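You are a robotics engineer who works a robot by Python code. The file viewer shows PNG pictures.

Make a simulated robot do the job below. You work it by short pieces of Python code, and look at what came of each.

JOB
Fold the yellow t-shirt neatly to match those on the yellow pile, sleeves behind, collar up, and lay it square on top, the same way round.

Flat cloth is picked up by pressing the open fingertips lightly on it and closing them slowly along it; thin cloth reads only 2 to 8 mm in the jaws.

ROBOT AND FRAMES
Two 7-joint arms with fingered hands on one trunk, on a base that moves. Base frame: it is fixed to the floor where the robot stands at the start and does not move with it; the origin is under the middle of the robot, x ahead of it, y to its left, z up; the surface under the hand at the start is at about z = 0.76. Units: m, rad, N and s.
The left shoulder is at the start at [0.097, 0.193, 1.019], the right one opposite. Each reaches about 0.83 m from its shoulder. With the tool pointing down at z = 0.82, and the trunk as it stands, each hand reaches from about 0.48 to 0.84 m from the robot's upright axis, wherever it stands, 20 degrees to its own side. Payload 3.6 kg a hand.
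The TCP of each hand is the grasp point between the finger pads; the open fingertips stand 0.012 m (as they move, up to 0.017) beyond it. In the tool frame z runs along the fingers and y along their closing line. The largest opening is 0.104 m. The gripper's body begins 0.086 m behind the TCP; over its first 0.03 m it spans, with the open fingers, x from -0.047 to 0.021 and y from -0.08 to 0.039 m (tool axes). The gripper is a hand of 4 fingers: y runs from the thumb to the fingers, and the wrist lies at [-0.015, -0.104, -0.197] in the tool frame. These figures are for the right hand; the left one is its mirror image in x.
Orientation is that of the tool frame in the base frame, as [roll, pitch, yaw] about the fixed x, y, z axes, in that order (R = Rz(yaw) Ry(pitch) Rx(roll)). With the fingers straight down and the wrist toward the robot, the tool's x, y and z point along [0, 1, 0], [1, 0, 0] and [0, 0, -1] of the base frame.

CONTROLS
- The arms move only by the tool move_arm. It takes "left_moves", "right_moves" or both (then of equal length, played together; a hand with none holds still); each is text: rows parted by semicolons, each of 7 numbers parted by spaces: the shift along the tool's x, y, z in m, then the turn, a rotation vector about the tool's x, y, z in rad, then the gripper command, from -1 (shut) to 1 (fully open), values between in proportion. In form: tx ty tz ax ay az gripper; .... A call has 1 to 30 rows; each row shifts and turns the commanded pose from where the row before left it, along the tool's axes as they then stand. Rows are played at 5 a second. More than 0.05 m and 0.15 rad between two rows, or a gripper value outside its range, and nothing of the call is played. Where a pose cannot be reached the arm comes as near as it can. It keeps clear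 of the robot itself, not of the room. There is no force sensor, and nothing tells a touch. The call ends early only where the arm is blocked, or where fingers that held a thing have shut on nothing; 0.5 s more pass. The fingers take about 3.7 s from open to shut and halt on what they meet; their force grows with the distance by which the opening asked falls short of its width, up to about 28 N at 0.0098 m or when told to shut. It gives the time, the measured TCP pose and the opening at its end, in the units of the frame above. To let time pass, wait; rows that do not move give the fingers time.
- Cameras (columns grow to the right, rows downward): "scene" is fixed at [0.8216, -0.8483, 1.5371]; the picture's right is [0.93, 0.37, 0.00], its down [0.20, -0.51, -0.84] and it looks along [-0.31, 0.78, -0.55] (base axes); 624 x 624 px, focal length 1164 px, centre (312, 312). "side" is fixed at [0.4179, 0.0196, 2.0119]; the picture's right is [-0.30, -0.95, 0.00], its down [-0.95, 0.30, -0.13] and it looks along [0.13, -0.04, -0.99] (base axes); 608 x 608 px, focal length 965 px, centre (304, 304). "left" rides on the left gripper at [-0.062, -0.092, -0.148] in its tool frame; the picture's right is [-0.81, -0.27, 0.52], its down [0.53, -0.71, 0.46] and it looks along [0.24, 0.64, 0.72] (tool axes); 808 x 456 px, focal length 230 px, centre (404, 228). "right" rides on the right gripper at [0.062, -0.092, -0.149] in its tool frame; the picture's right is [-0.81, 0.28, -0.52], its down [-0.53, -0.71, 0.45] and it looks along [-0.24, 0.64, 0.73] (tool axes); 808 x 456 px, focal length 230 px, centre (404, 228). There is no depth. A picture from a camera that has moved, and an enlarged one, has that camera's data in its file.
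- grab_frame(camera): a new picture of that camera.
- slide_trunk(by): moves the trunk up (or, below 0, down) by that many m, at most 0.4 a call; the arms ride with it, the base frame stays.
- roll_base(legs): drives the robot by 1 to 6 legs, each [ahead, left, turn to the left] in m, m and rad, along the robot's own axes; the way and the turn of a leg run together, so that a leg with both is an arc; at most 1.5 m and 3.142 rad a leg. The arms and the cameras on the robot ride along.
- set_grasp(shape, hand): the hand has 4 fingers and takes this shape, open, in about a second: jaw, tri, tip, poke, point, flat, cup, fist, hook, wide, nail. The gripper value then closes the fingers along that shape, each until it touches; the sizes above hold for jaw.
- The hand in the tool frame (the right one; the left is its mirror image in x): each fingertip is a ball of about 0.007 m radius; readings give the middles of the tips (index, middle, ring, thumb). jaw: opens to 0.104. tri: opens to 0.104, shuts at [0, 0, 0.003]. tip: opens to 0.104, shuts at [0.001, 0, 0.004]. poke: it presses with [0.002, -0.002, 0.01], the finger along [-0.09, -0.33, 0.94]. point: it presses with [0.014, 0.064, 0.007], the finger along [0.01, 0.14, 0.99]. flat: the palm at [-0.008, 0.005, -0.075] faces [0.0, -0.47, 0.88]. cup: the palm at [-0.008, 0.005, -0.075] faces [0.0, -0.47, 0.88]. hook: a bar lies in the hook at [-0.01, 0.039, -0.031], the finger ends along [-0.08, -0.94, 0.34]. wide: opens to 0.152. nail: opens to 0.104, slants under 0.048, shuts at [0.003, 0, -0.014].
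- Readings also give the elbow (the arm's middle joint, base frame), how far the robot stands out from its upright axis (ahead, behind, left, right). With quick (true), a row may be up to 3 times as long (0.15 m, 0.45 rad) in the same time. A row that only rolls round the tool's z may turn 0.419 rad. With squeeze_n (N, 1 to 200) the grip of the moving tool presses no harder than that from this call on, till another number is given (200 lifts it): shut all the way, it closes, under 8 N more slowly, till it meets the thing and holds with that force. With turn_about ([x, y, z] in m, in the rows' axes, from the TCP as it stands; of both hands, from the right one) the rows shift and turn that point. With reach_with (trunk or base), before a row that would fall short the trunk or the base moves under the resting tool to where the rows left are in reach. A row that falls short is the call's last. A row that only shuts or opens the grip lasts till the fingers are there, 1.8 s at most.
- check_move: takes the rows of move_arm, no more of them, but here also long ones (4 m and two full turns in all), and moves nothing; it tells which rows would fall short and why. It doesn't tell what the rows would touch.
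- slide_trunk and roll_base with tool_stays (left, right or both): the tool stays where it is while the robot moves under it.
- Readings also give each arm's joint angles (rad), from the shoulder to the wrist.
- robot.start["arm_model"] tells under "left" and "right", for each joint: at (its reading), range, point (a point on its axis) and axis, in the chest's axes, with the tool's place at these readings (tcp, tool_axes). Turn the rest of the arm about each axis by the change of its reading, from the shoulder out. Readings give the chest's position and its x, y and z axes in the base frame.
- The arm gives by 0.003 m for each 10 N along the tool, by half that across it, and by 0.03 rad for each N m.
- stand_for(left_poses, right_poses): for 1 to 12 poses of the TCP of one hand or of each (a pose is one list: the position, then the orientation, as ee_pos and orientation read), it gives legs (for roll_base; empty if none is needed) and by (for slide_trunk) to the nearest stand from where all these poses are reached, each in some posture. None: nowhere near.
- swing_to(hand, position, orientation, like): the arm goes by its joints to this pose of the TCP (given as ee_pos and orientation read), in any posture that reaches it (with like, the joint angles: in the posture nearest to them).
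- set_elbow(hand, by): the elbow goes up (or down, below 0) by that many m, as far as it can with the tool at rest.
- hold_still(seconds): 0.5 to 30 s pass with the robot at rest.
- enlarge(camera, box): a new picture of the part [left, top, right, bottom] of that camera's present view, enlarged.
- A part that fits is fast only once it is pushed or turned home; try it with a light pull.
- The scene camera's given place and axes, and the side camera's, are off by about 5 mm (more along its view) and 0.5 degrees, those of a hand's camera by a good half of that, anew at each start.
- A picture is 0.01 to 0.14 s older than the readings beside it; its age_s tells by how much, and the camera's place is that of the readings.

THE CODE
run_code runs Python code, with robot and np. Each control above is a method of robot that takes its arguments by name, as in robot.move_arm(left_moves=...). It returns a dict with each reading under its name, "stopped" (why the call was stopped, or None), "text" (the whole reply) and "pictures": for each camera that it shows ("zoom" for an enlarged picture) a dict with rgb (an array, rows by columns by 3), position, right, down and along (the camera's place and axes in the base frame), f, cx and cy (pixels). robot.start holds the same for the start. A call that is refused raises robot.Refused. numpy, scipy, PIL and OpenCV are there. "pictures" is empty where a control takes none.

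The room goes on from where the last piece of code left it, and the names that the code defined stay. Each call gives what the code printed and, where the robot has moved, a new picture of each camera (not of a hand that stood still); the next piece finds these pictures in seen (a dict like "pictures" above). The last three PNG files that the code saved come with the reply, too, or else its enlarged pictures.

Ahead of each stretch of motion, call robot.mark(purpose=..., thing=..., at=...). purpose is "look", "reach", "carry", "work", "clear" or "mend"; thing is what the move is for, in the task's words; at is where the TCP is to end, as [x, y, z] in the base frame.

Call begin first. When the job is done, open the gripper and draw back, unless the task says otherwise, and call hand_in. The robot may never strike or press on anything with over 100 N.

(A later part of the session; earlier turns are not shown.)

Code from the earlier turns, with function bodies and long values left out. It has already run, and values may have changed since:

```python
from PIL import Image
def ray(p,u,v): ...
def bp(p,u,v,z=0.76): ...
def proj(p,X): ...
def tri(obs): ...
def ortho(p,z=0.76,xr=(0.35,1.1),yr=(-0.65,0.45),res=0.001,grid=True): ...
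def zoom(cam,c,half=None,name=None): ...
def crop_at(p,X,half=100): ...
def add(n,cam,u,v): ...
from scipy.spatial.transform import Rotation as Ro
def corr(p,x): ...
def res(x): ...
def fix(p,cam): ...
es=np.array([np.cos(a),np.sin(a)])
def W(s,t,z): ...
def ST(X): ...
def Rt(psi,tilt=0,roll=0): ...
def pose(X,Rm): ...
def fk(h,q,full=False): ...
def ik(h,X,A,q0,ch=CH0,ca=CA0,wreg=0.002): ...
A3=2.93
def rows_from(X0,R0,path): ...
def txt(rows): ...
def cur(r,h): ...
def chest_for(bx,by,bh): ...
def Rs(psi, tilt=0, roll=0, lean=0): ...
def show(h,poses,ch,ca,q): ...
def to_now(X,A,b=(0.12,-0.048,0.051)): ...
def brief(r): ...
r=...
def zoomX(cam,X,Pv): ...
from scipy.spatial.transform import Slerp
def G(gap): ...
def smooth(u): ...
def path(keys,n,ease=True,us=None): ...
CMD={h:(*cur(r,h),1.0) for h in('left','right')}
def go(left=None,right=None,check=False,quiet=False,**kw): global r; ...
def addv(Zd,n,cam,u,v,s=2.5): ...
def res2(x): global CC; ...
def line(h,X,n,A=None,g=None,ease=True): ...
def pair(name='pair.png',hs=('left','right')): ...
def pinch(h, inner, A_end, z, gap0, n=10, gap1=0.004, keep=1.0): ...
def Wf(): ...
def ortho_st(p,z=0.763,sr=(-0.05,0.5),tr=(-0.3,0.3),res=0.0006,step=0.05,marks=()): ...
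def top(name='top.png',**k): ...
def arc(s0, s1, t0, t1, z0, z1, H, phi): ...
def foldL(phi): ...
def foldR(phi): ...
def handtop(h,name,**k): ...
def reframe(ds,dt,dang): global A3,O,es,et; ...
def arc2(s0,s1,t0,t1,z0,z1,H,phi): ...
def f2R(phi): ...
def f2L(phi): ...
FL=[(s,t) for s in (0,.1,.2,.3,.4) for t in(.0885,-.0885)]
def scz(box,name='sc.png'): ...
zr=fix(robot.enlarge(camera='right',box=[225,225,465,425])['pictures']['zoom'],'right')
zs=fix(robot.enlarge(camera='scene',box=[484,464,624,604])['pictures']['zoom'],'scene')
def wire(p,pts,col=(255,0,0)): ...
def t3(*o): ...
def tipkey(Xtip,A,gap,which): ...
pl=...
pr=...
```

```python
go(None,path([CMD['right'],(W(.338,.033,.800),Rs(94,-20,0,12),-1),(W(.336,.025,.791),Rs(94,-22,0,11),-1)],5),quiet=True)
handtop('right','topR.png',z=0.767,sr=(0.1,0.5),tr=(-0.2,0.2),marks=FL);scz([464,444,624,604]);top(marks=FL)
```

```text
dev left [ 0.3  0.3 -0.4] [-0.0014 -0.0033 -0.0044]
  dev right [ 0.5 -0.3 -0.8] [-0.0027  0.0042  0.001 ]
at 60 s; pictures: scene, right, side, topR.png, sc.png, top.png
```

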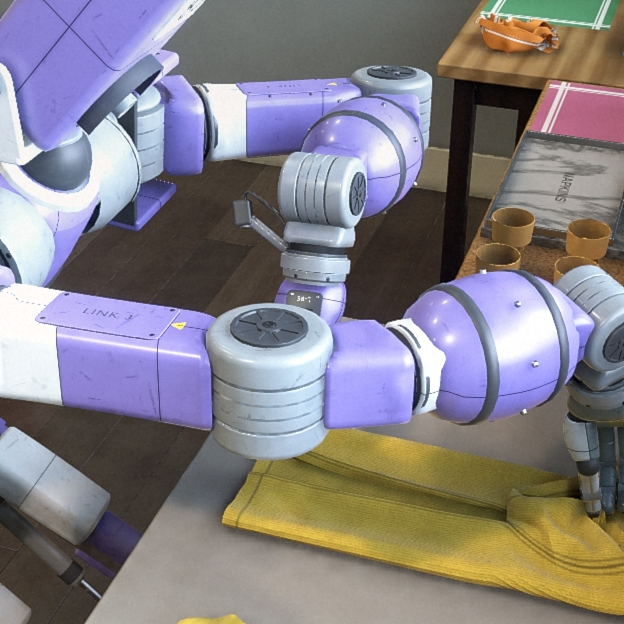

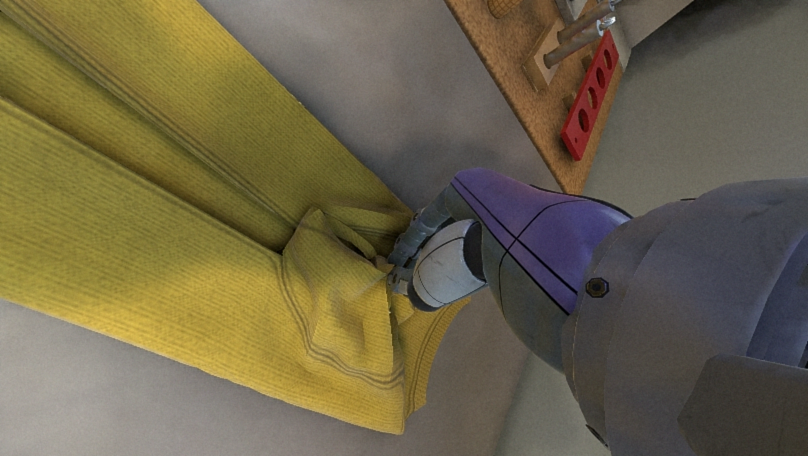

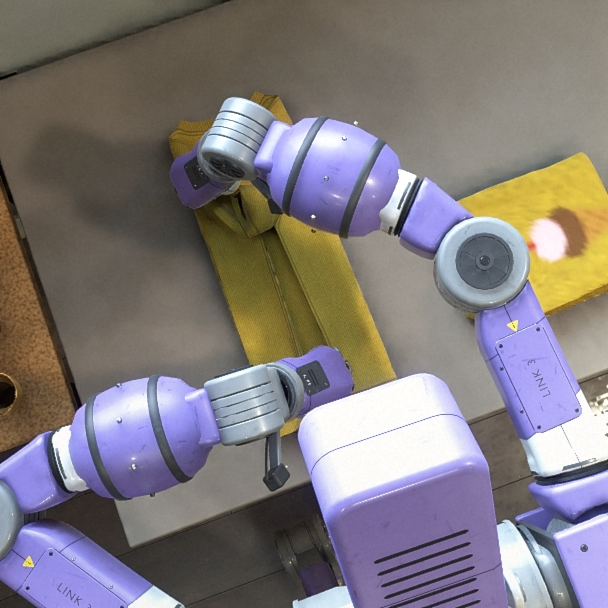

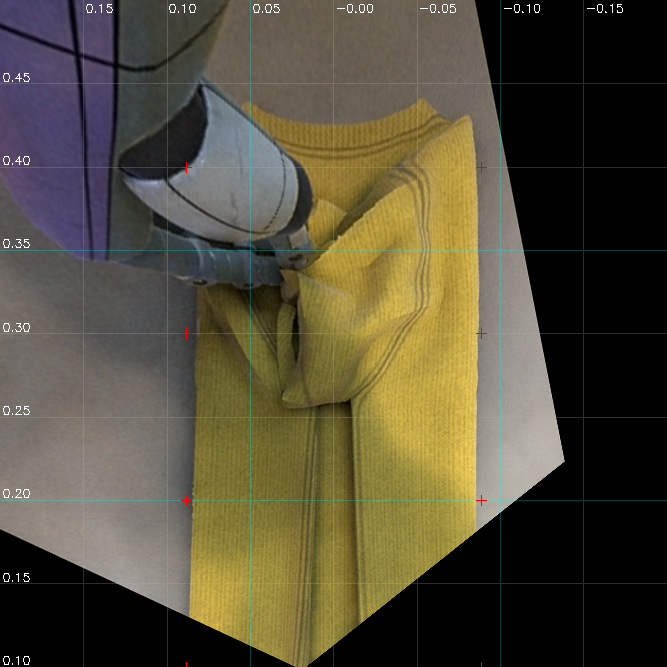

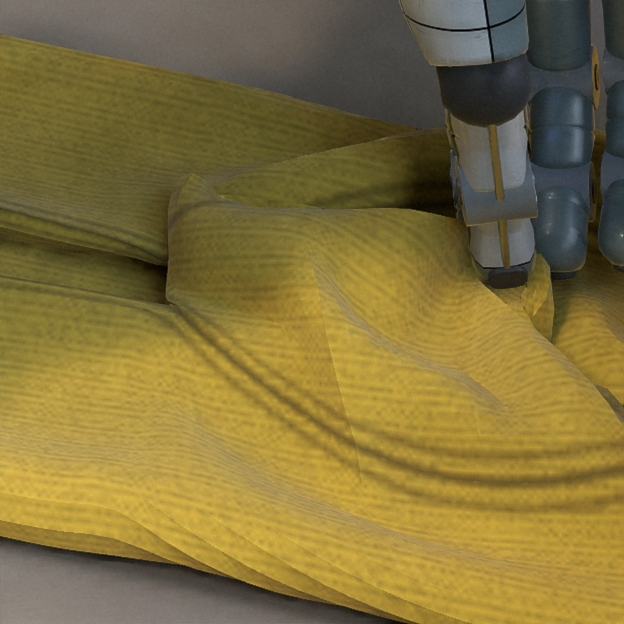

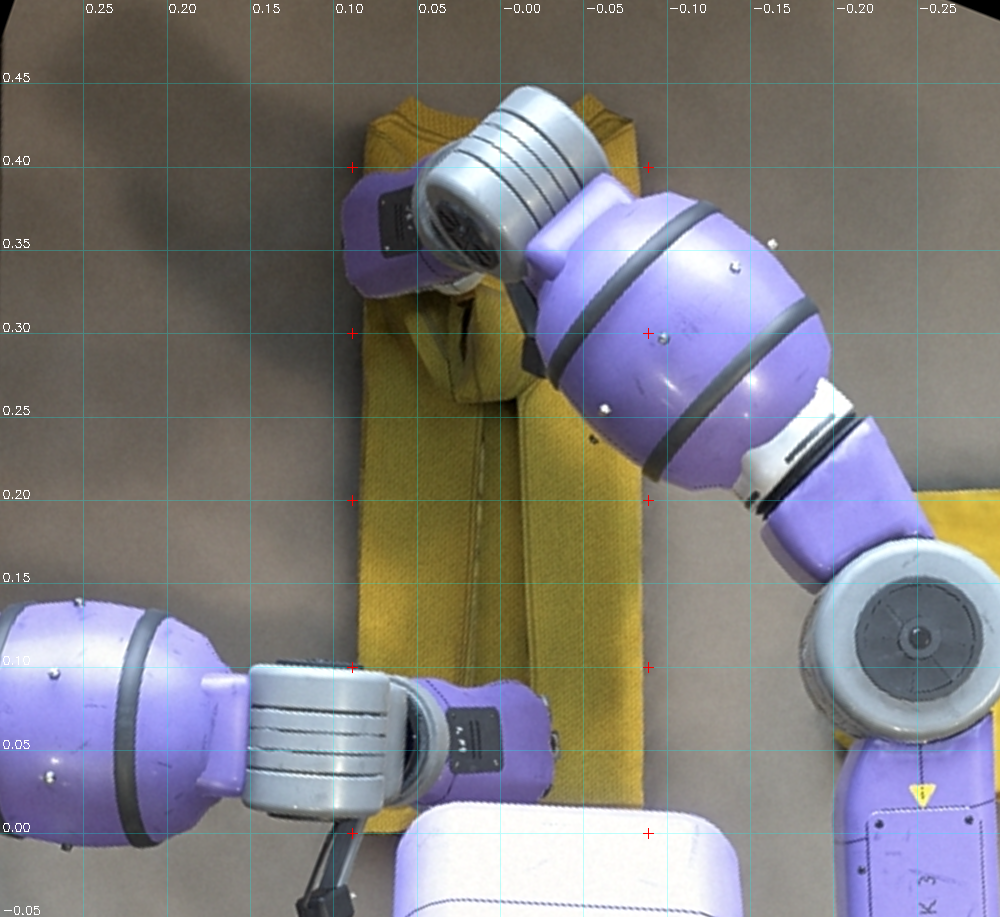

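```python
robot.mark(purpose='clear',thing='yellow t-shirt, let go of right sleeve',at=[float(v) for v in W(.335,.02,.835)])
go(None,path([CMD['right'],(W(.336,.033,.797),Rs(94,-16,0,11),G(.024)),(W(.335,.02,.838),Rs(80,-3,0,8),G(.04))],8,ease=False,us=[0,.5,1]))
handtop('right','topR.png',z=0.772,sr=(0.1,0.5),tr=(-0.2,0.2),marks=FL);scz([464,444,624,604])
Image.fromarray(robot.enlarge(camera='side',box=[150,80,350,280])['pictures']['zoom']['rgb']).save('sd.png')
```

```text
t 62.2 stopped None base [0.1116, -0.0429, 0.054] chest [0.1929, -0.0414, 1.0314]
  left [ 0.4629 -0.0025  0.8272] st [0.0335 0.0301] rpy [-2.969, -0.003, 0.155] gap 0.0269 q [2.126, 0.737, -1.396, 2.367, 1.527, -1.23, 0.166] elb [0.438, 0.353, 1.002]
     tips [[-0.0063, 0.0213, 0.0039], [0.0109, 0.0204, 0.0035], [0.0273, 0.0221, -0.0005], [0.0001, -0.0222, 0.0025]]
  right [0.7648 0.0091 0.8373] st [0.3355 0.0199] rpy [-3.115, 0.136, 3.037] gap 0.0397 q [2.222, 0.307, -1.517, 1.093, 1.843, -1.056, -0.742] elb [0.529, -0.283, 1.023]
     tips [[0.0063, 0.0276, 0.004], [-0.0108, 0.0265, 0.0041], [-0.0278, 0.0272, -0.0008], [0.0002, -0.0275, 0.0029]]
  dev left [ 0.2  0.2 -0.4] [-0.0014 -0.0033 -0.0044]
  dev right [ 0.5 -0.  -0.7] [ 0.0015  0.0013 -0.0003]
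at 62 s; pictures: scene, right, side, topR.png, sc.png, sd.png
```

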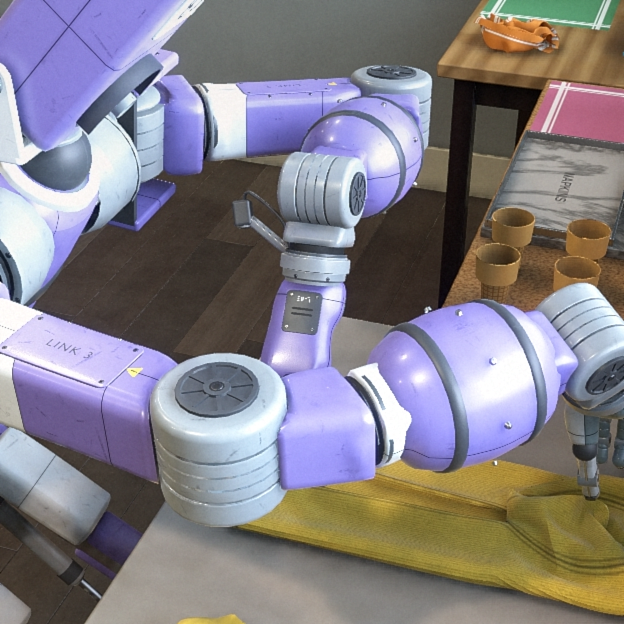

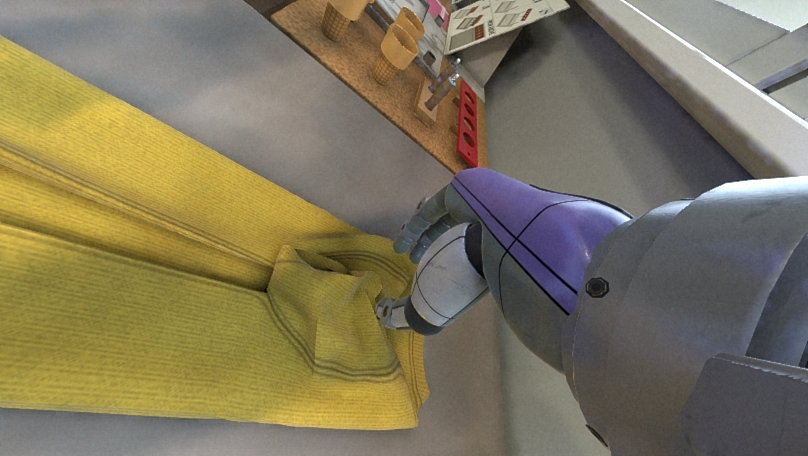

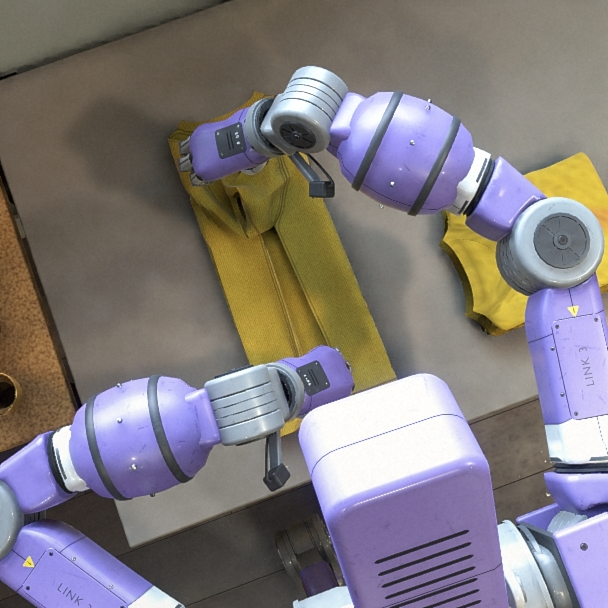

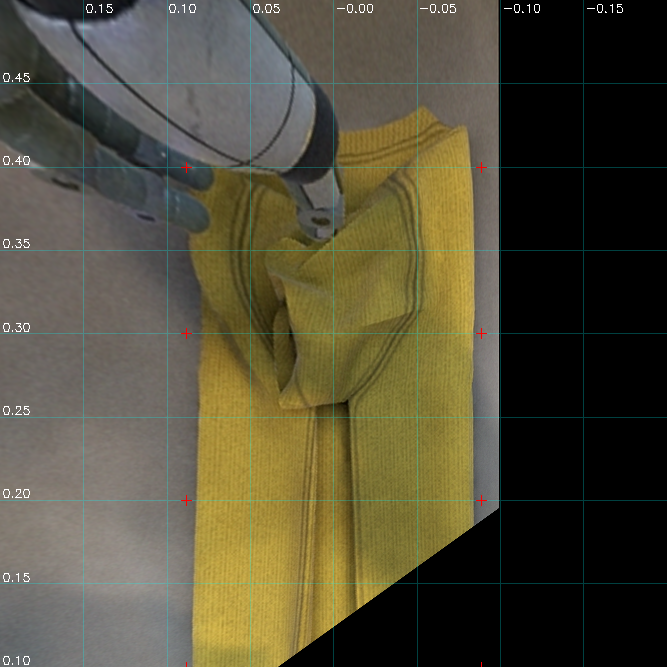

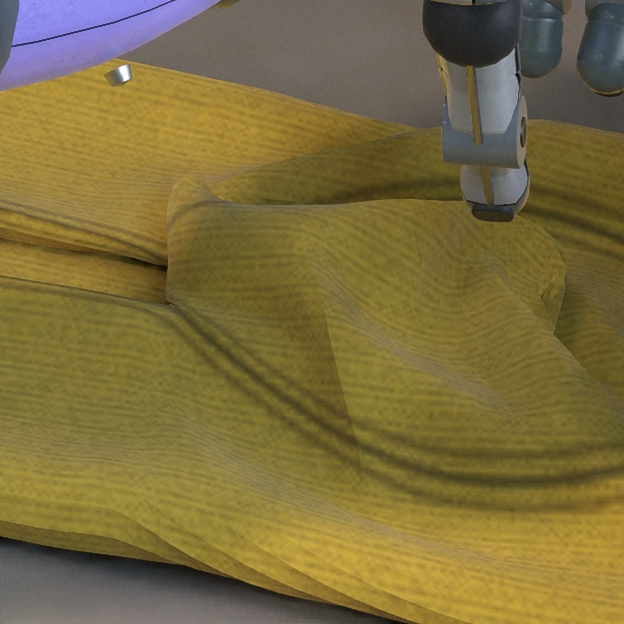

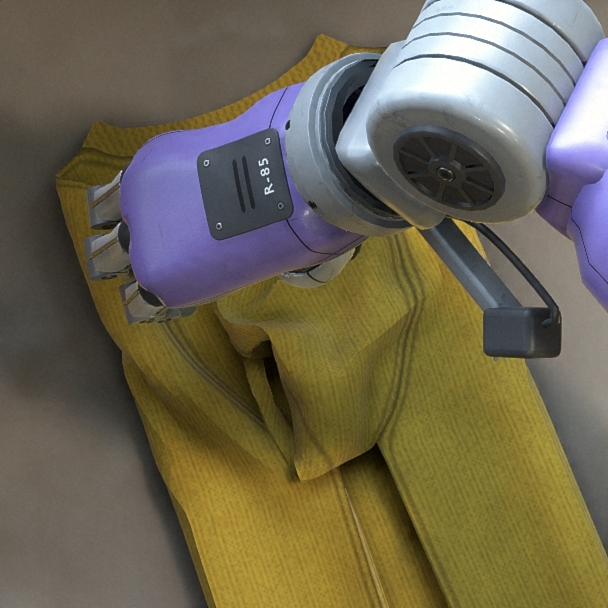

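```python
gp=0.05;Ap=Rs(62,-3,0,0);yv=np.array([np.cos(np.radians(62)),np.sin(np.radians(62))])
c=np.array([0.320,0.012])+yv*(gp/2+.007)
robot.mark(purpose='work',thing='yellow t-shirt, press sleeve and shoulder flat',at=[float(v) for v in W(*c,.781)])
pr=path([CMD['right'],(W(*c,.818),Ap,G(gp)),(W(*c,.781),Ap,G(gp))],8)
go(None,pr,check=True)
go(None,pr);scz([464,444,624,604]);pair(hs=('right',))
```

```text
every row is in reach
right fingertips at the last pose, as now bent (base frame): [[0.768, 0.056, 0.774], [0.783, 0.049, 0.774], [0.799, 0.043, 0.778], [0.752, 0.004, 0.778]]
t 64.1 stopped None base [0.1116, -0.0429, 0.054] chest [0.193, -0.0414, 1.0305]
  left [ 0.4629 -0.0025  0.8273] st [0.0335 0.0301] rpy [-2.969, -0.003, 0.155] gap 0.0269 q [2.129, 0.737, -1.395, 2.368, 1.531, -1.232, 0.166] elb [0.438, 0.353, 1.002]
     tips [[-0.0063, 0.0213, 0.0039], [0.0109, 0.0204, 0.0035], [0.0273, 0.0221, -0.0005], [0.0001, -0.0222, 0.0025]]
  right [0.763  0.0296 0.7803] st [0.3351 0.0405] rpy [-3.086, -0.003, 2.726] gap 0.049 q [2.175, 0.239, -1.621, 1.049, 1.766, -0.937, -0.361] elb [0.531, -0.262, 1.004]
     tips [[0.0064, 0.0319, 0.0034], [-0.0104, 0.0321, 0.0044], [-0.0278, 0.032, -0.0008], [-0.001, -0.0325, 0.0036]]
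  dev left [ 0.2  0.2 -0.3] [-0.0014 -0.0033 -0.0044]
  dev right [ 0.1  0.3 -0.7] [-0.0017  0.0041  0.001 ]
at 64 s; pictures: scene, right, side, sc.png, pair.png
```

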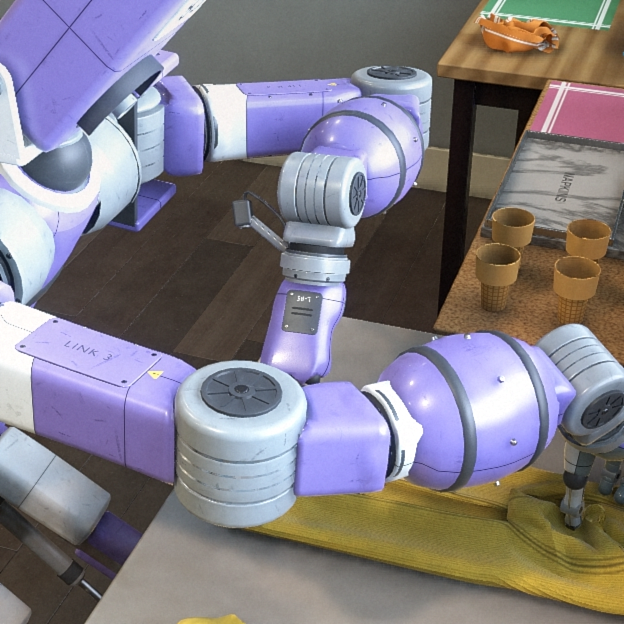

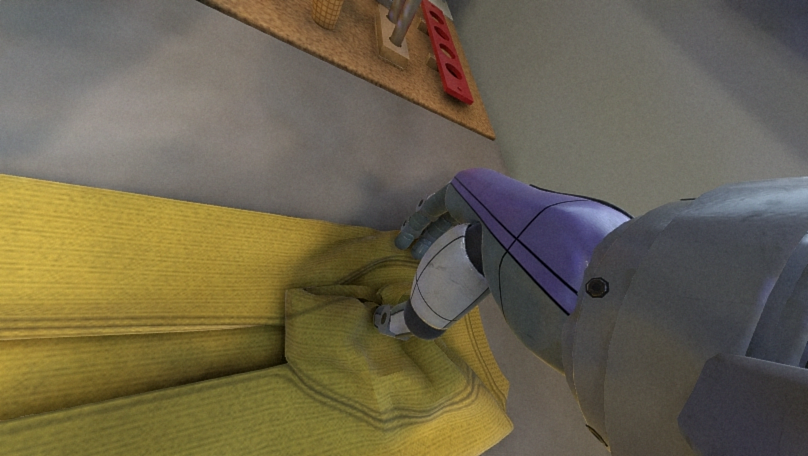

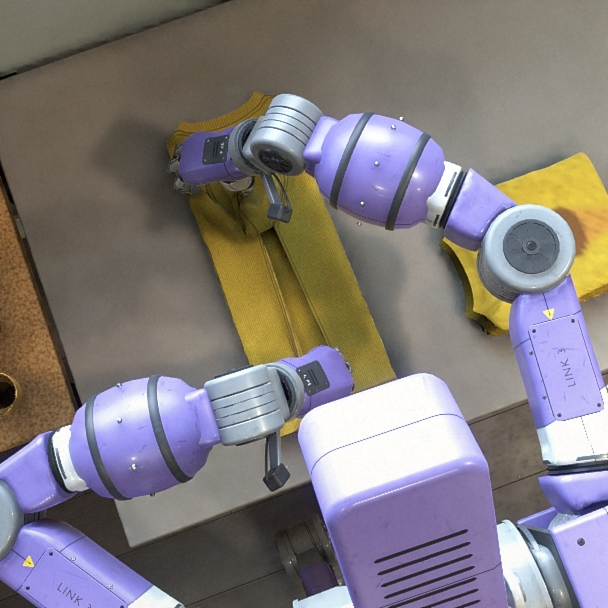

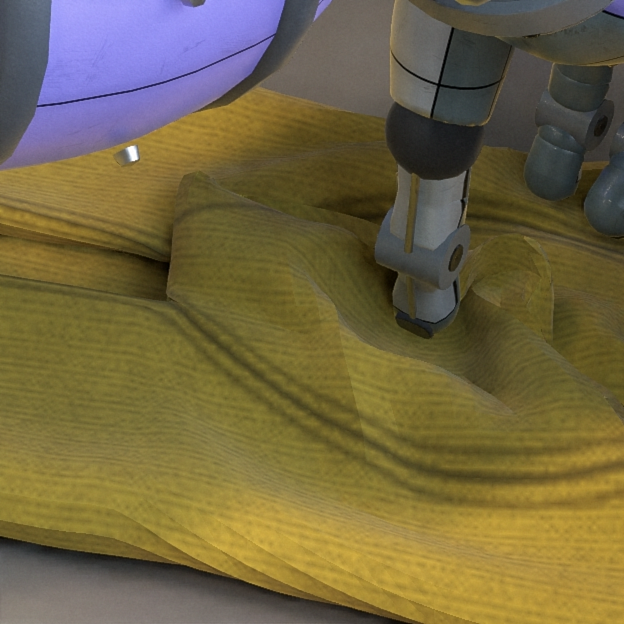

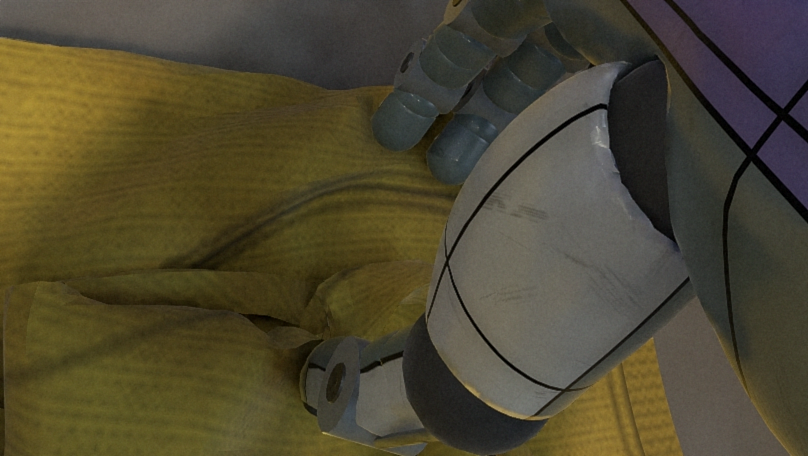

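```python
GAP=0.033;half=GAP/2+0.007;D=0.037
def corner(sgn,tedge,s_hit=0.016,psi=68,tilt=7,roll=6):
    u=np.array([np.cos(np.radians(psi)),-sgn*np.sin(np.radians(psi))])
    F=np.array([s_hit,tedge])+u*D
    return F,u,Rs(-sgn*psi,tilt,sgn*roll)
FLt,uL,AL=corner(+1,0.085);FRt,uR,AR=corner(-1,-0.085)
print(AL@np.array([0.027,0,0]),AR@np.array([-0.027,0,0]),AL[:,2],AR[:,2])
kL=tipkey(W(*FLt,.790),AL,GAP,'f');kR=tipkey(W(*FRt,.790),AR,GAP,'f');print(ST(kL[0]),ST(kR[0]))
up=np.array([0,0,1.])
pl=path([CMD['left'],(kL[0]+0.025*up,AL,G(GAP)),kL],15,us=[0,.7,1])
pr=path([CMD['right'],(CMD['right'][0]+0.045*up+np.array([-.01,-.008,0]),CMD['right'][1],G(.045)),(W(.18,-.05,.85),Rs(66,3,-3),G(GAP)),(kR[0]+0.03*up+0.01*np.array([*es,0]),AR,G(GAP)),kR],15,us=[0,.2,.5,.82,1])
go(pl,pr,check=True)
ch=np.array(r['chest position']);ca=np.array(r['chest axes']).T
show('left',[pl[-1][:2]],ch,ca,np.array(r['left_joint angles']));show('right',[pr[-1][:2]],ch,ca,np.array(r['left_joint angles']))
```

```text
[0.0241 0.0118 0.0028] [ 0.0256 -0.0082  0.0028] [ 0.1468 -0.0637 -0.9871] [ 0.1361  0.0842 -0.9871]
[0.0208 0.0727] [ 0.0208 -0.0727]
left hand would fall short: row 5, 6, 7, 8, 9, 10, 11, 12, 13, 14, 15 (row 5: joint 4 at its end (1 is at the shoulder); short by 0.004 m and 0.017 rad; the last pose is in reach with the trunk moved by 0.1 m; with reach_with the robot looks for a place from which the rows are in reach)
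right hand would fall short: row 11, 12, 13, 14, 15 (row 11: joint 4 at its end (1 is at the shoulder); short by 0.027 m and 0.017 rad; the last pose is in reach with the trunk moved by 0.1 m; with reach_with the robot looks for a place from which the rows are in reach)
left [0.447 0.039 0.791] err 0.0429 q [ 1.88  1.12 -1.39  2.46  1.33 -0.87  0.1 ] elb [0.34 0.43 0.97] wr [0.45 0.16 0.97] d 0.256 cam [0.33 0.1  0.92]
right [ 0.458 -0.106  0.791] err 0.0380 q [ 1.99  1.19 -1.52  2.46  1.41 -0.78 -0.01] elb [ 0.37 -0.5   0.99] wr [ 0.47 -0.23  0.97] d 0.256 cam [ 0.35 -0.19  0.92]
at 64 s; pictures: scene, side
```

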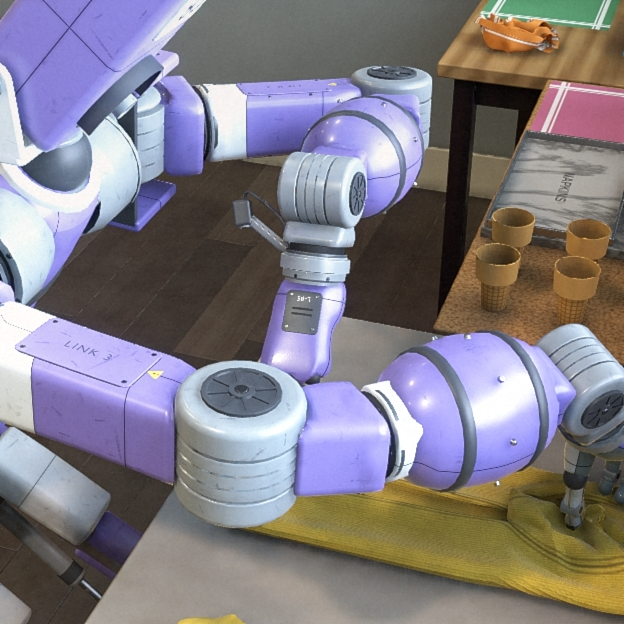

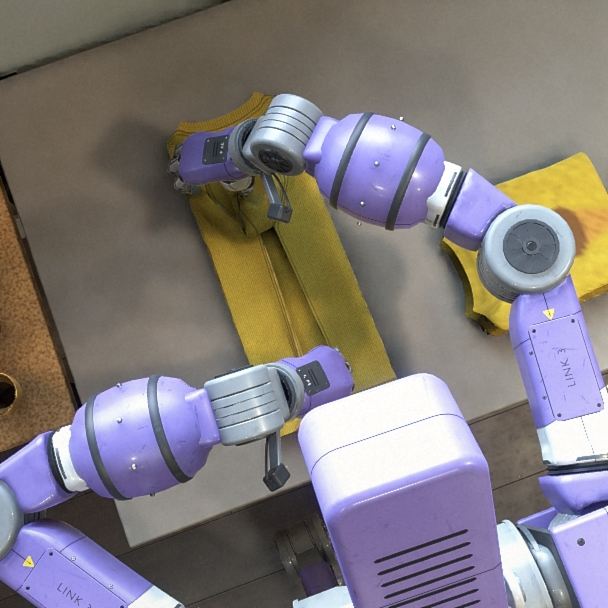

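```python
qn=np.array(r['left_joint angles'])
for psi,roll in [(68,-7),(74,-7),(80,-7),(80,0)]:
    print(psi,roll)
    for tilt,z,gp in [(7,.79,GAP),(7,.772,GAP),(15,.772,.008),(15,.82,.008)]:
        F,u,A=corner(+1,.085,psi=psi,tilt=tilt,roll=roll);k=tipkey(W(*F,z),A,gp,'f');show('left',[k[:2]],ch,ca,qn)
    F,u,A=corner(-1,-.085,psi=psi,tilt=7,roll=roll);k=tipkey(W(*F,.79),A,GAP,'f');show('right',[k[:2]],ch,ca,qn)
```

```text
68 -7
left [0.447 0.039 0.791] err 0.0162 q [ 1.88  1.17 -1.42  2.46  1.46 -0.8   0.11] elb [0.32 0.44 0.97] wr [0.45 0.17 0.97] d 0.256 cam [0.36 0.12 0.93]
left [0.447 0.039 0.773] err 0.0133 q [ 1.84  1.17 -1.45  2.46  1.38 -0.76  0.12] elb [0.32 0.44 0.97] wr [0.44 0.17 0.95] d 0.256 cam [0.36 0.12 0.92]
left [0.453 0.028 0.773] err 0.0133 q [ 1.77  1.22 -1.48  2.46  1.33 -0.57  0.06] elb [0.31 0.44 0.96] wr [0.44 0.18 0.93] d 0.256 cam [0.35 0.12 0.9 ]
left [0.453 0.028 0.821] err 0.0216 q [ 1.87  1.22 -1.37  2.46  1.57 -0.68  0.02] elb [0.31 0.44 0.98] wr [0.45 0.19 0.98] d 0.256 cam [0.35 0.12 0.95]
right [ 0.458 -0.106  0.791] err 0.0107 q [ 1.92  1.22 -1.46  2.46  1.52 -0.78  0.01] elb [ 0.36 -0.51  0.98] wr [ 0.47 -0.24  0.97] d 0.256 cam [ 0.38 -0.2   0.93]
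74 -7
left [0.446 0.039 0.791] err 0.0078 q [ 1.89  1.17 -1.42  2.46  1.52 -0.81 -0.01] elb [0.33 0.43 0.97] wr [0.45 0.17 0.97] d 0.256 cam [0.37 0.13 0.93]
left [0.446 0.039 0.773] err 0.0051 q [ 1.85  1.17 -1.46  2.46  1.44 -0.77  0.  ] elb [0.32 0.43 0.97] wr [0.44 0.17 0.95] d 0.256 cam [0.37 0.13 0.92]
left [0.45  0.027 0.773] err 0.0045 q [ 1.79  1.21 -1.49  2.46  1.42 -0.59 -0.07] elb [0.31 0.44 0.96] wr [0.44 0.18 0.93] d 0.256 cam [0.36 0.13 0.9 ]
left [0.45  0.027 0.821] err 0.0125 q [ 1.87  1.21 -1.37  2.46  1.64 -0.7  -0.1 ] elb [0.31 0.44 0.98] wr [0.45 0.18 0.98] d 0.256 cam [0.36 0.13 0.95]
right [ 0.457 -0.106  0.791] err 0.0024 q [ 1.9   1.21 -1.44  2.46  1.58 -0.8  -0.1 ] elb [ 0.36 -0.51  0.98] wr [ 0.47 -0.24  0.97] d 0.256 cam [ 0.39 -0.2   0.93]
80 -7
left [0.445 0.038 0.791] err 0.0000 q [ 1.89  1.16 -1.42  2.46  1.58 -0.82 -0.12] elb [0.33 0.43 0.97] wr [0.45 0.17 0.97] d 0.256 cam [0.37 0.13 0.93]
left [0.445 0.038 0.773] err 0.0000 q [ 1.86  1.16 -1.46  2.45  1.53 -0.79 -0.13] elb [0.33 0.43 0.97] wr [0.45 0.17 0.95] d 0.260 cam [0.37 0.13 0.92]
left [0.448 0.026 0.773] err 0.0000 q [ 1.79  1.2  -1.47  2.44  1.56 -0.62 -0.24] elb [0.31 0.44 0.96] wr [0.44 0.18 0.93] d 0.262 cam [0.37 0.14 0.9 ]
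left [0.448 0.026 0.821] err 0.0035 q [ 1.87  1.2  -1.36  2.46  1.71 -0.72 -0.21] elb [0.32 0.44 0.98] wr [0.45 0.18 0.98] d 0.256 cam [0.37 0.14 0.95]
right [ 0.455 -0.105  0.791] err 0.0000 q [ 1.89  1.19 -1.41  2.43  1.67 -0.84 -0.25] elb [ 0.37 -0.5   0.98] wr [ 0.48 -0.24  0.97] d 0.264 cam [ 0.4  -0.21  0.93]
80 0
left [0.445 0.038 0.791] err 0.0145 q [ 1.89  1.15 -1.41  2.46  1.52 -0.83 -0.14] elb [0.33 0.43 0.97] wr [0.45 0.17 0.97] d 0.256 cam [0.36 0.13 0.93]
left [0.445 0.038 0.773] err 0.0118 q [ 1.85  1.15 -1.46  2.46  1.44 -0.79 -0.14] elb [0.33 0.43 0.97] wr [0.45 0.17 0.95] d 0.256 cam [0.36 0.13 0.91]
left [0.448 0.026 0.773] err 0.0091 q [ 1.79  1.2  -1.48  2.46  1.45 -0.6  -0.24] elb [0.31 0.44 0.96] wr [0.44 0.18 0.93] d 0.256 cam [0.36 0.13 0.89]
left [0.448 0.026 0.821] err 0.0168 q [ 1.87  1.2  -1.35  2.46  1.66 -0.72 -0.26] elb [0.32 0.44 0.98] wr [0.45 0.18 0.98] d 0.256 cam [0.36 0.13 0.94]
right [ 0.455 -0.105  0.791] err 0.0093 q [ 1.91  1.2  -1.44  2.46  1.58 -0.81 -0.25] elb [ 0.37 -0.51  0.98] wr [ 0.47 -0.23  0.97] d 0.256 cam [ 0.38 -0.21  0.93]
at 64 s; pictures: none, as the robot has not moved
```

```python
def Rh_(sgn,psi,tilt,out):
    # psi: inward yaw; out: body leans outward (about the shirt's s axis)
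    return Ro.from_euler('z',A3,degrees=True).as_matrix()@Ro.from_euler('x',-sgn*out,degrees=True).as_matrix()@Rt(-sgn*psi,tilt,0)
print(Rh_(1,0,0,30)[:,2],Rh_(-1,0,0,30)[:,2])
PSI=70
def hemfold(sgn,X0,A0,n=22,s1=.400,t1=.060,z1=.800,H=.16,A1=None):
    s0,t0=ST(X0);Am=Rh_(sgn,22,5,32);A1=Rh_(sgn,0,-4,38) if A1 is None else A1
    sl=Slerp([0,.08,.5,1],Ro.from_matrix([A0,A0,Am,A1]));out=[]
    for i in range(1,n+1):
        k=i/n;k=0.3*smooth(k)+0.7*k
        out.append((arc2(s0,s1,t0,sgn*t1,X0[2],z1,H,np.pi*k),sl(min(k,1)).as_matrix(),-1.0))
    return out
chb=ch-0.04*np.array([np.cos(.054),np.sin(.054),0])
for sgn,h in((1,'left'),(-1,'right')):
    F,u,A=corner(sgn,sgn*.085,psi=PSI,tilt=7,roll=-7);k0=tipkey(W(*F,.79),A,GAP,'f')
    F,u,A=corner(sgn,sgn*.085,psi=PSI,tilt=15,roll=-7);k=tipkey(W(*F,.772),A,.008,'f')
    show(h,[k0[:2],k[:2]]+[p[:2] for p in hemfold(sgn,k[0],k[1])[1::4]],chb,ca,qn)
```

```text
[ 0.036  -0.4987 -0.866 ] [-0.036   0.4987 -0.866 ]
left [0.447 0.039 0.791] err 0.0000 q [ 1.9   1.13 -1.41  2.39  1.47 -0.81  0.06] elb [0.3  0.43 0.97] wr [0.43 0.17 0.97] d 0.275 cam [0.36 0.12 0.93]
left [0.452 0.028 0.773] err 0.0000 q [ 1.79  1.17 -1.44  2.38  1.39 -0.6  -0.  ] elb [0.28 0.43 0.96] wr [0.42 0.18 0.93] d 0.278 cam [0.36 0.13 0.9 ]
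left [0.457 0.028 0.804] err 0.0000 q [ 1.86  1.17 -1.4   2.39  1.48 -0.66  0.01] elb [0.28 0.43 0.97] wr [0.43 0.18 0.96] d 0.275 cam [0.36 0.13 0.93]
left [0.505 0.032 0.878] err 0.0000 q [ 1.97  1.17 -1.28  2.35  1.45 -0.7   0.45] elb [0.29 0.43 0.99] wr [0.44 0.19 1.02] d 0.285 cam [0.39 0.11 1.  ]
left [0.609 0.039 0.939] err 0.0000 q [ 2.06  1.02 -1.22  2.11  1.31 -0.8   0.89] elb [0.33 0.41 1.  ] wr [0.5  0.19 1.07] d 0.348 cam [0.49 0.1  1.07]
left [0.727 0.047 0.926] err 0.0000 q [ 2.08  0.76 -1.24  1.61  1.39 -0.83  0.81] elb [0.39 0.36 0.99] wr [0.61 0.18 1.06] d 0.458 cam [0.61 0.09 1.07]
left [0.805 0.052 0.864] err 0.0000 q [ 2.02  0.52 -1.22  1.11  1.51 -0.83  0.59] elb [0.43 0.3  0.97] wr [0.7  0.19 1.01] d 0.541 cam [0.71 0.09 1.02]
left [0.826 0.054 0.8  ] err 0.0000 q [ 1.96  0.38 -1.21  0.83  1.57 -0.81  0.49] elb [0.45 0.26 0.95] wr [0.73 0.18 0.95] d 0.572 cam [0.74 0.09 0.96]
right [ 0.457 -0.106  0.791] err 0.0000 q [ 1.9   1.16 -1.41  2.36  1.57 -0.81 -0.07] elb [ 0.34 -0.5   0.98] wr [ 0.46 -0.24  0.97] d 0.283 cam [ 0.38 -0.2   0.93]
right [ 0.461 -0.094  0.773] err 0.0000 q [ 1.79  1.2  -1.44  2.35  1.54 -0.6  -0.17] elb [ 0.32 -0.51  0.96] wr [ 0.45 -0.25  0.93] d 0.287 cam [ 0.38 -0.2   0.9 ]
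right [ 0.465 -0.094  0.804] err 0.0000 q [ 1.86  1.2  -1.39  2.36  1.61 -0.66 -0.15] elb [ 0.33 -0.51  0.97] wr [ 0.46 -0.25  0.96] d 0.284 cam [ 0.39 -0.2   0.93]
right [ 0.514 -0.09   0.878] err 0.0000 q [ 1.98  1.2  -1.29  2.32  1.57 -0.68  0.3 ] elb [ 0.33 -0.51  0.99] wr [ 0.47 -0.26  1.02] d 0.294 cam [ 0.42 -0.19  1.  ]
right [ 0.617 -0.082  0.939] err 0.0000 q [ 2.09  1.03 -1.24  2.07  1.4  -0.77  0.79] elb [ 0.38 -0.48  1.  ] wr [ 0.53 -0.24  1.07] d 0.357 cam [ 0.5  -0.16  1.07]
right [ 0.736 -0.073  0.926] err 0.0000 q [ 2.1   0.76 -1.27  1.57  1.47 -0.81  0.72] elb [ 0.43 -0.42  1.  ] wr [ 0.64 -0.23  1.06] d 0.466 cam [ 0.63 -0.14  1.07]
right [ 0.814 -0.068  0.864] err 0.0000 q [ 2.04  0.5  -1.24  1.05  1.6  -0.83  0.49] elb [ 0.47 -0.34  0.98] wr [ 0.73 -0.21  1.01] d 0.548 cam [ 0.72 -0.12  1.02]
right [ 0.835 -0.066  0.8  ] err 0.0000 q [ 1.98  0.35 -1.22  0.75  1.65 -0.83  0.38] elb [ 0.48 -0.3   0.96] wr [ 0.75 -0.21  0.95] d 0.580 cam [ 0.76 -0.12  0.96]
at 64 s; pictures: none, as the robot has not moved
```

```python
FLt,uL,AL=corner(+1,0.085,psi=PSI,roll=-7);FRt,uR,AR=corner(-1,-0.085,psi=PSI,roll=-7)
kL=tipkey(W(*FLt,.806),AL,GAP,'f');kR=tipkey(W(*FRt,.806),AR,GAP,'f')
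fw=0.04*np.array([np.cos(.054),np.sin(.054),0])
pl=path([CMD['left'],(kL[0]+fw,AL,G(GAP))],13)
pr=path([CMD['right'],(CMD['right'][0]+0.045*up+np.array([-.01,-.008,0]),CMD['right'][1],G(.045)),(W(.18,-.05,.845),Rs(67,3,3),G(GAP)),(kR[0]+fw,AR,G(GAP))],13,us=[0,.24,.6,1])
go(pl,pr,check=True)
robot.mark(purpose='reach',thing='yellow t-shirt, both hem corners',at=[float(v) for v in kR[0]])
go(pl,pr,quiet=True)
def roll(legs,**kw):
    global r
    b0=np.array(r['robot x, y, heading']);r=robot.roll_base(legs=legs,**kw);b1=np.array(r['robot x, y, heading'])
    Rz=Ro.from_euler('z',b1[2]-b0[2]).as_matrix()
    for h in CMD:
        X,A,g=CMD[h];CMD[h]=(np.array([b1[0],b1[1],0])+Rz@(X-np.array([b0[0],b0[1],0])),Rz@A,g)
    brief(r)
    for h in CMD: print('  dev',h,np.round((cur(r,h)[0]-CMD[h][0])*1000,1))
if r['stopped'] is None: roll([[-0.04,0,0]])
pair();top(marks=FL);scz([464,444,624,604])
```

```text
every row is in reach
Traceback (most recent call last):
  File "code50", line 8, in <module>
    go(pl,pr,quiet=True)
    ~~^^^^^^^^^^^^^^^^^^
  File "code17", line 23, in go
    r=robot.move_arm(**a,**kw)
Refused: row 6 steps farther than a row can; nothing moved
at 64 s; pictures: scene, side
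```

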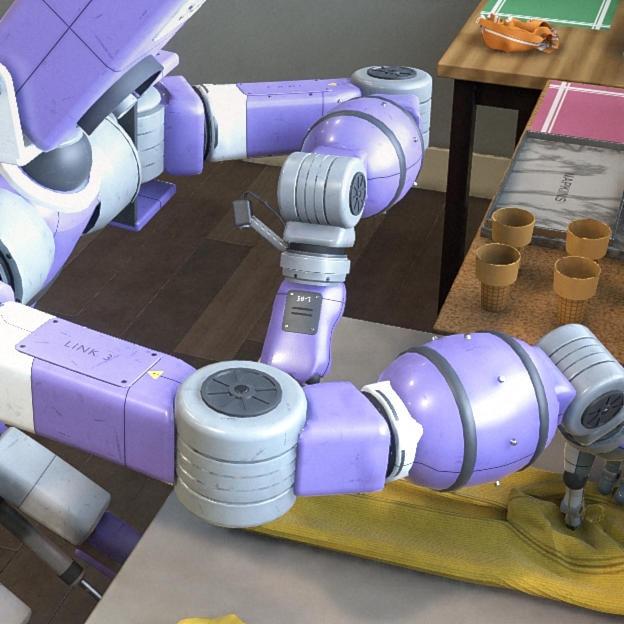

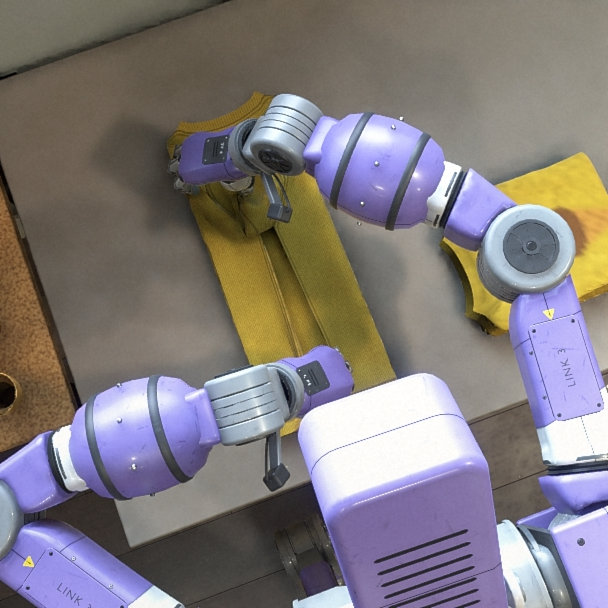

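```python
def roll(legs,**kw):
    global r
    b0=np.array(r['robot x, y, heading']);r=robot.roll_base(legs=legs,**kw);b1=np.array(r['robot x, y, heading'])
    Rz=Ro.from_euler('z',b1[2]-b0[2]).as_matrix()
    for h in CMD:
        X,A,g=CMD[h];CMD[h]=(np.array([b1[0],b1[1],0])+Rz@(X-np.array([b0[0],b0[1],0])),Rz@A,g)
    brief(r)
    for h in CMD: print('  dev',h,np.round((cur(r,h)[0]-CMD[h][0])*1000,1))
pl=path([CMD['left'],(kL[0]+fw,AL,G(GAP))],16)
pr=path([CMD['right'],(CMD['right'][0]+0.045*up+np.array([-.01,-.008,0]),CMD['right'][1],G(.045)),(W(.18,-.05,.845),Rs(67,3,3),G(GAP)),(kR[0]+fw,AR,G(GAP))],16,us=[0,.2,.62,1])
go(pl,pr,quiet=True)
if r['stopped'] is None: roll([[-0.04,0,0]])
pair();top(marks=FL);scz([464,444,624,604])
```

```text
dev left [-0.   0.1 -0.1] [ 0.0014 -0.0018 -0.0042]
  dev right [ 0.2 -0.  -0.4] [-0.0055 -0.0028 -0.0031]
t 68.9 stopped None base [0.0729, -0.0463, 0.059] chest [0.1523, -0.0435, 1.031]
  left [0.4463 0.0392 0.8071] st [0.02   0.0729] rpy [3.02, 0.12, 0.417] gap 0.0314 q [1.887, 1.131, -1.335, 2.4, 1.508, -0.859, 0.061] elb [0.296, 0.428, 0.974]
     tips [[-0.0062, 0.0232, 0.0034], [0.0112, 0.023, 0.0044], [0.0286, 0.0237, 0.0011], [-0.0005, -0.024, 0.0025]]
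  right [ 0.4566 -0.1065  0.807 ] st [ 0.0197 -0.0732] rpy [3.026, -0.12, 2.86] gap 0.0339 q [2.157, 1.171, -1.632, 2.372, 1.632, -0.75, -0.058] elb [0.341, -0.503, 1.009]
     tips [[0.0061, 0.0238, 0.0032], [-0.0108, 0.0246, 0.0038], [-0.0277, 0.0238, 0.0005], [0.0004, -0.0242, 0.0033]]
  dev left [-1.5 -0.4  0. ]
  dev right [-2.4 -1.3 -0.1]
at 69 s; pictures: scene, right, left, side, pair.png, top.png, sc.png
```

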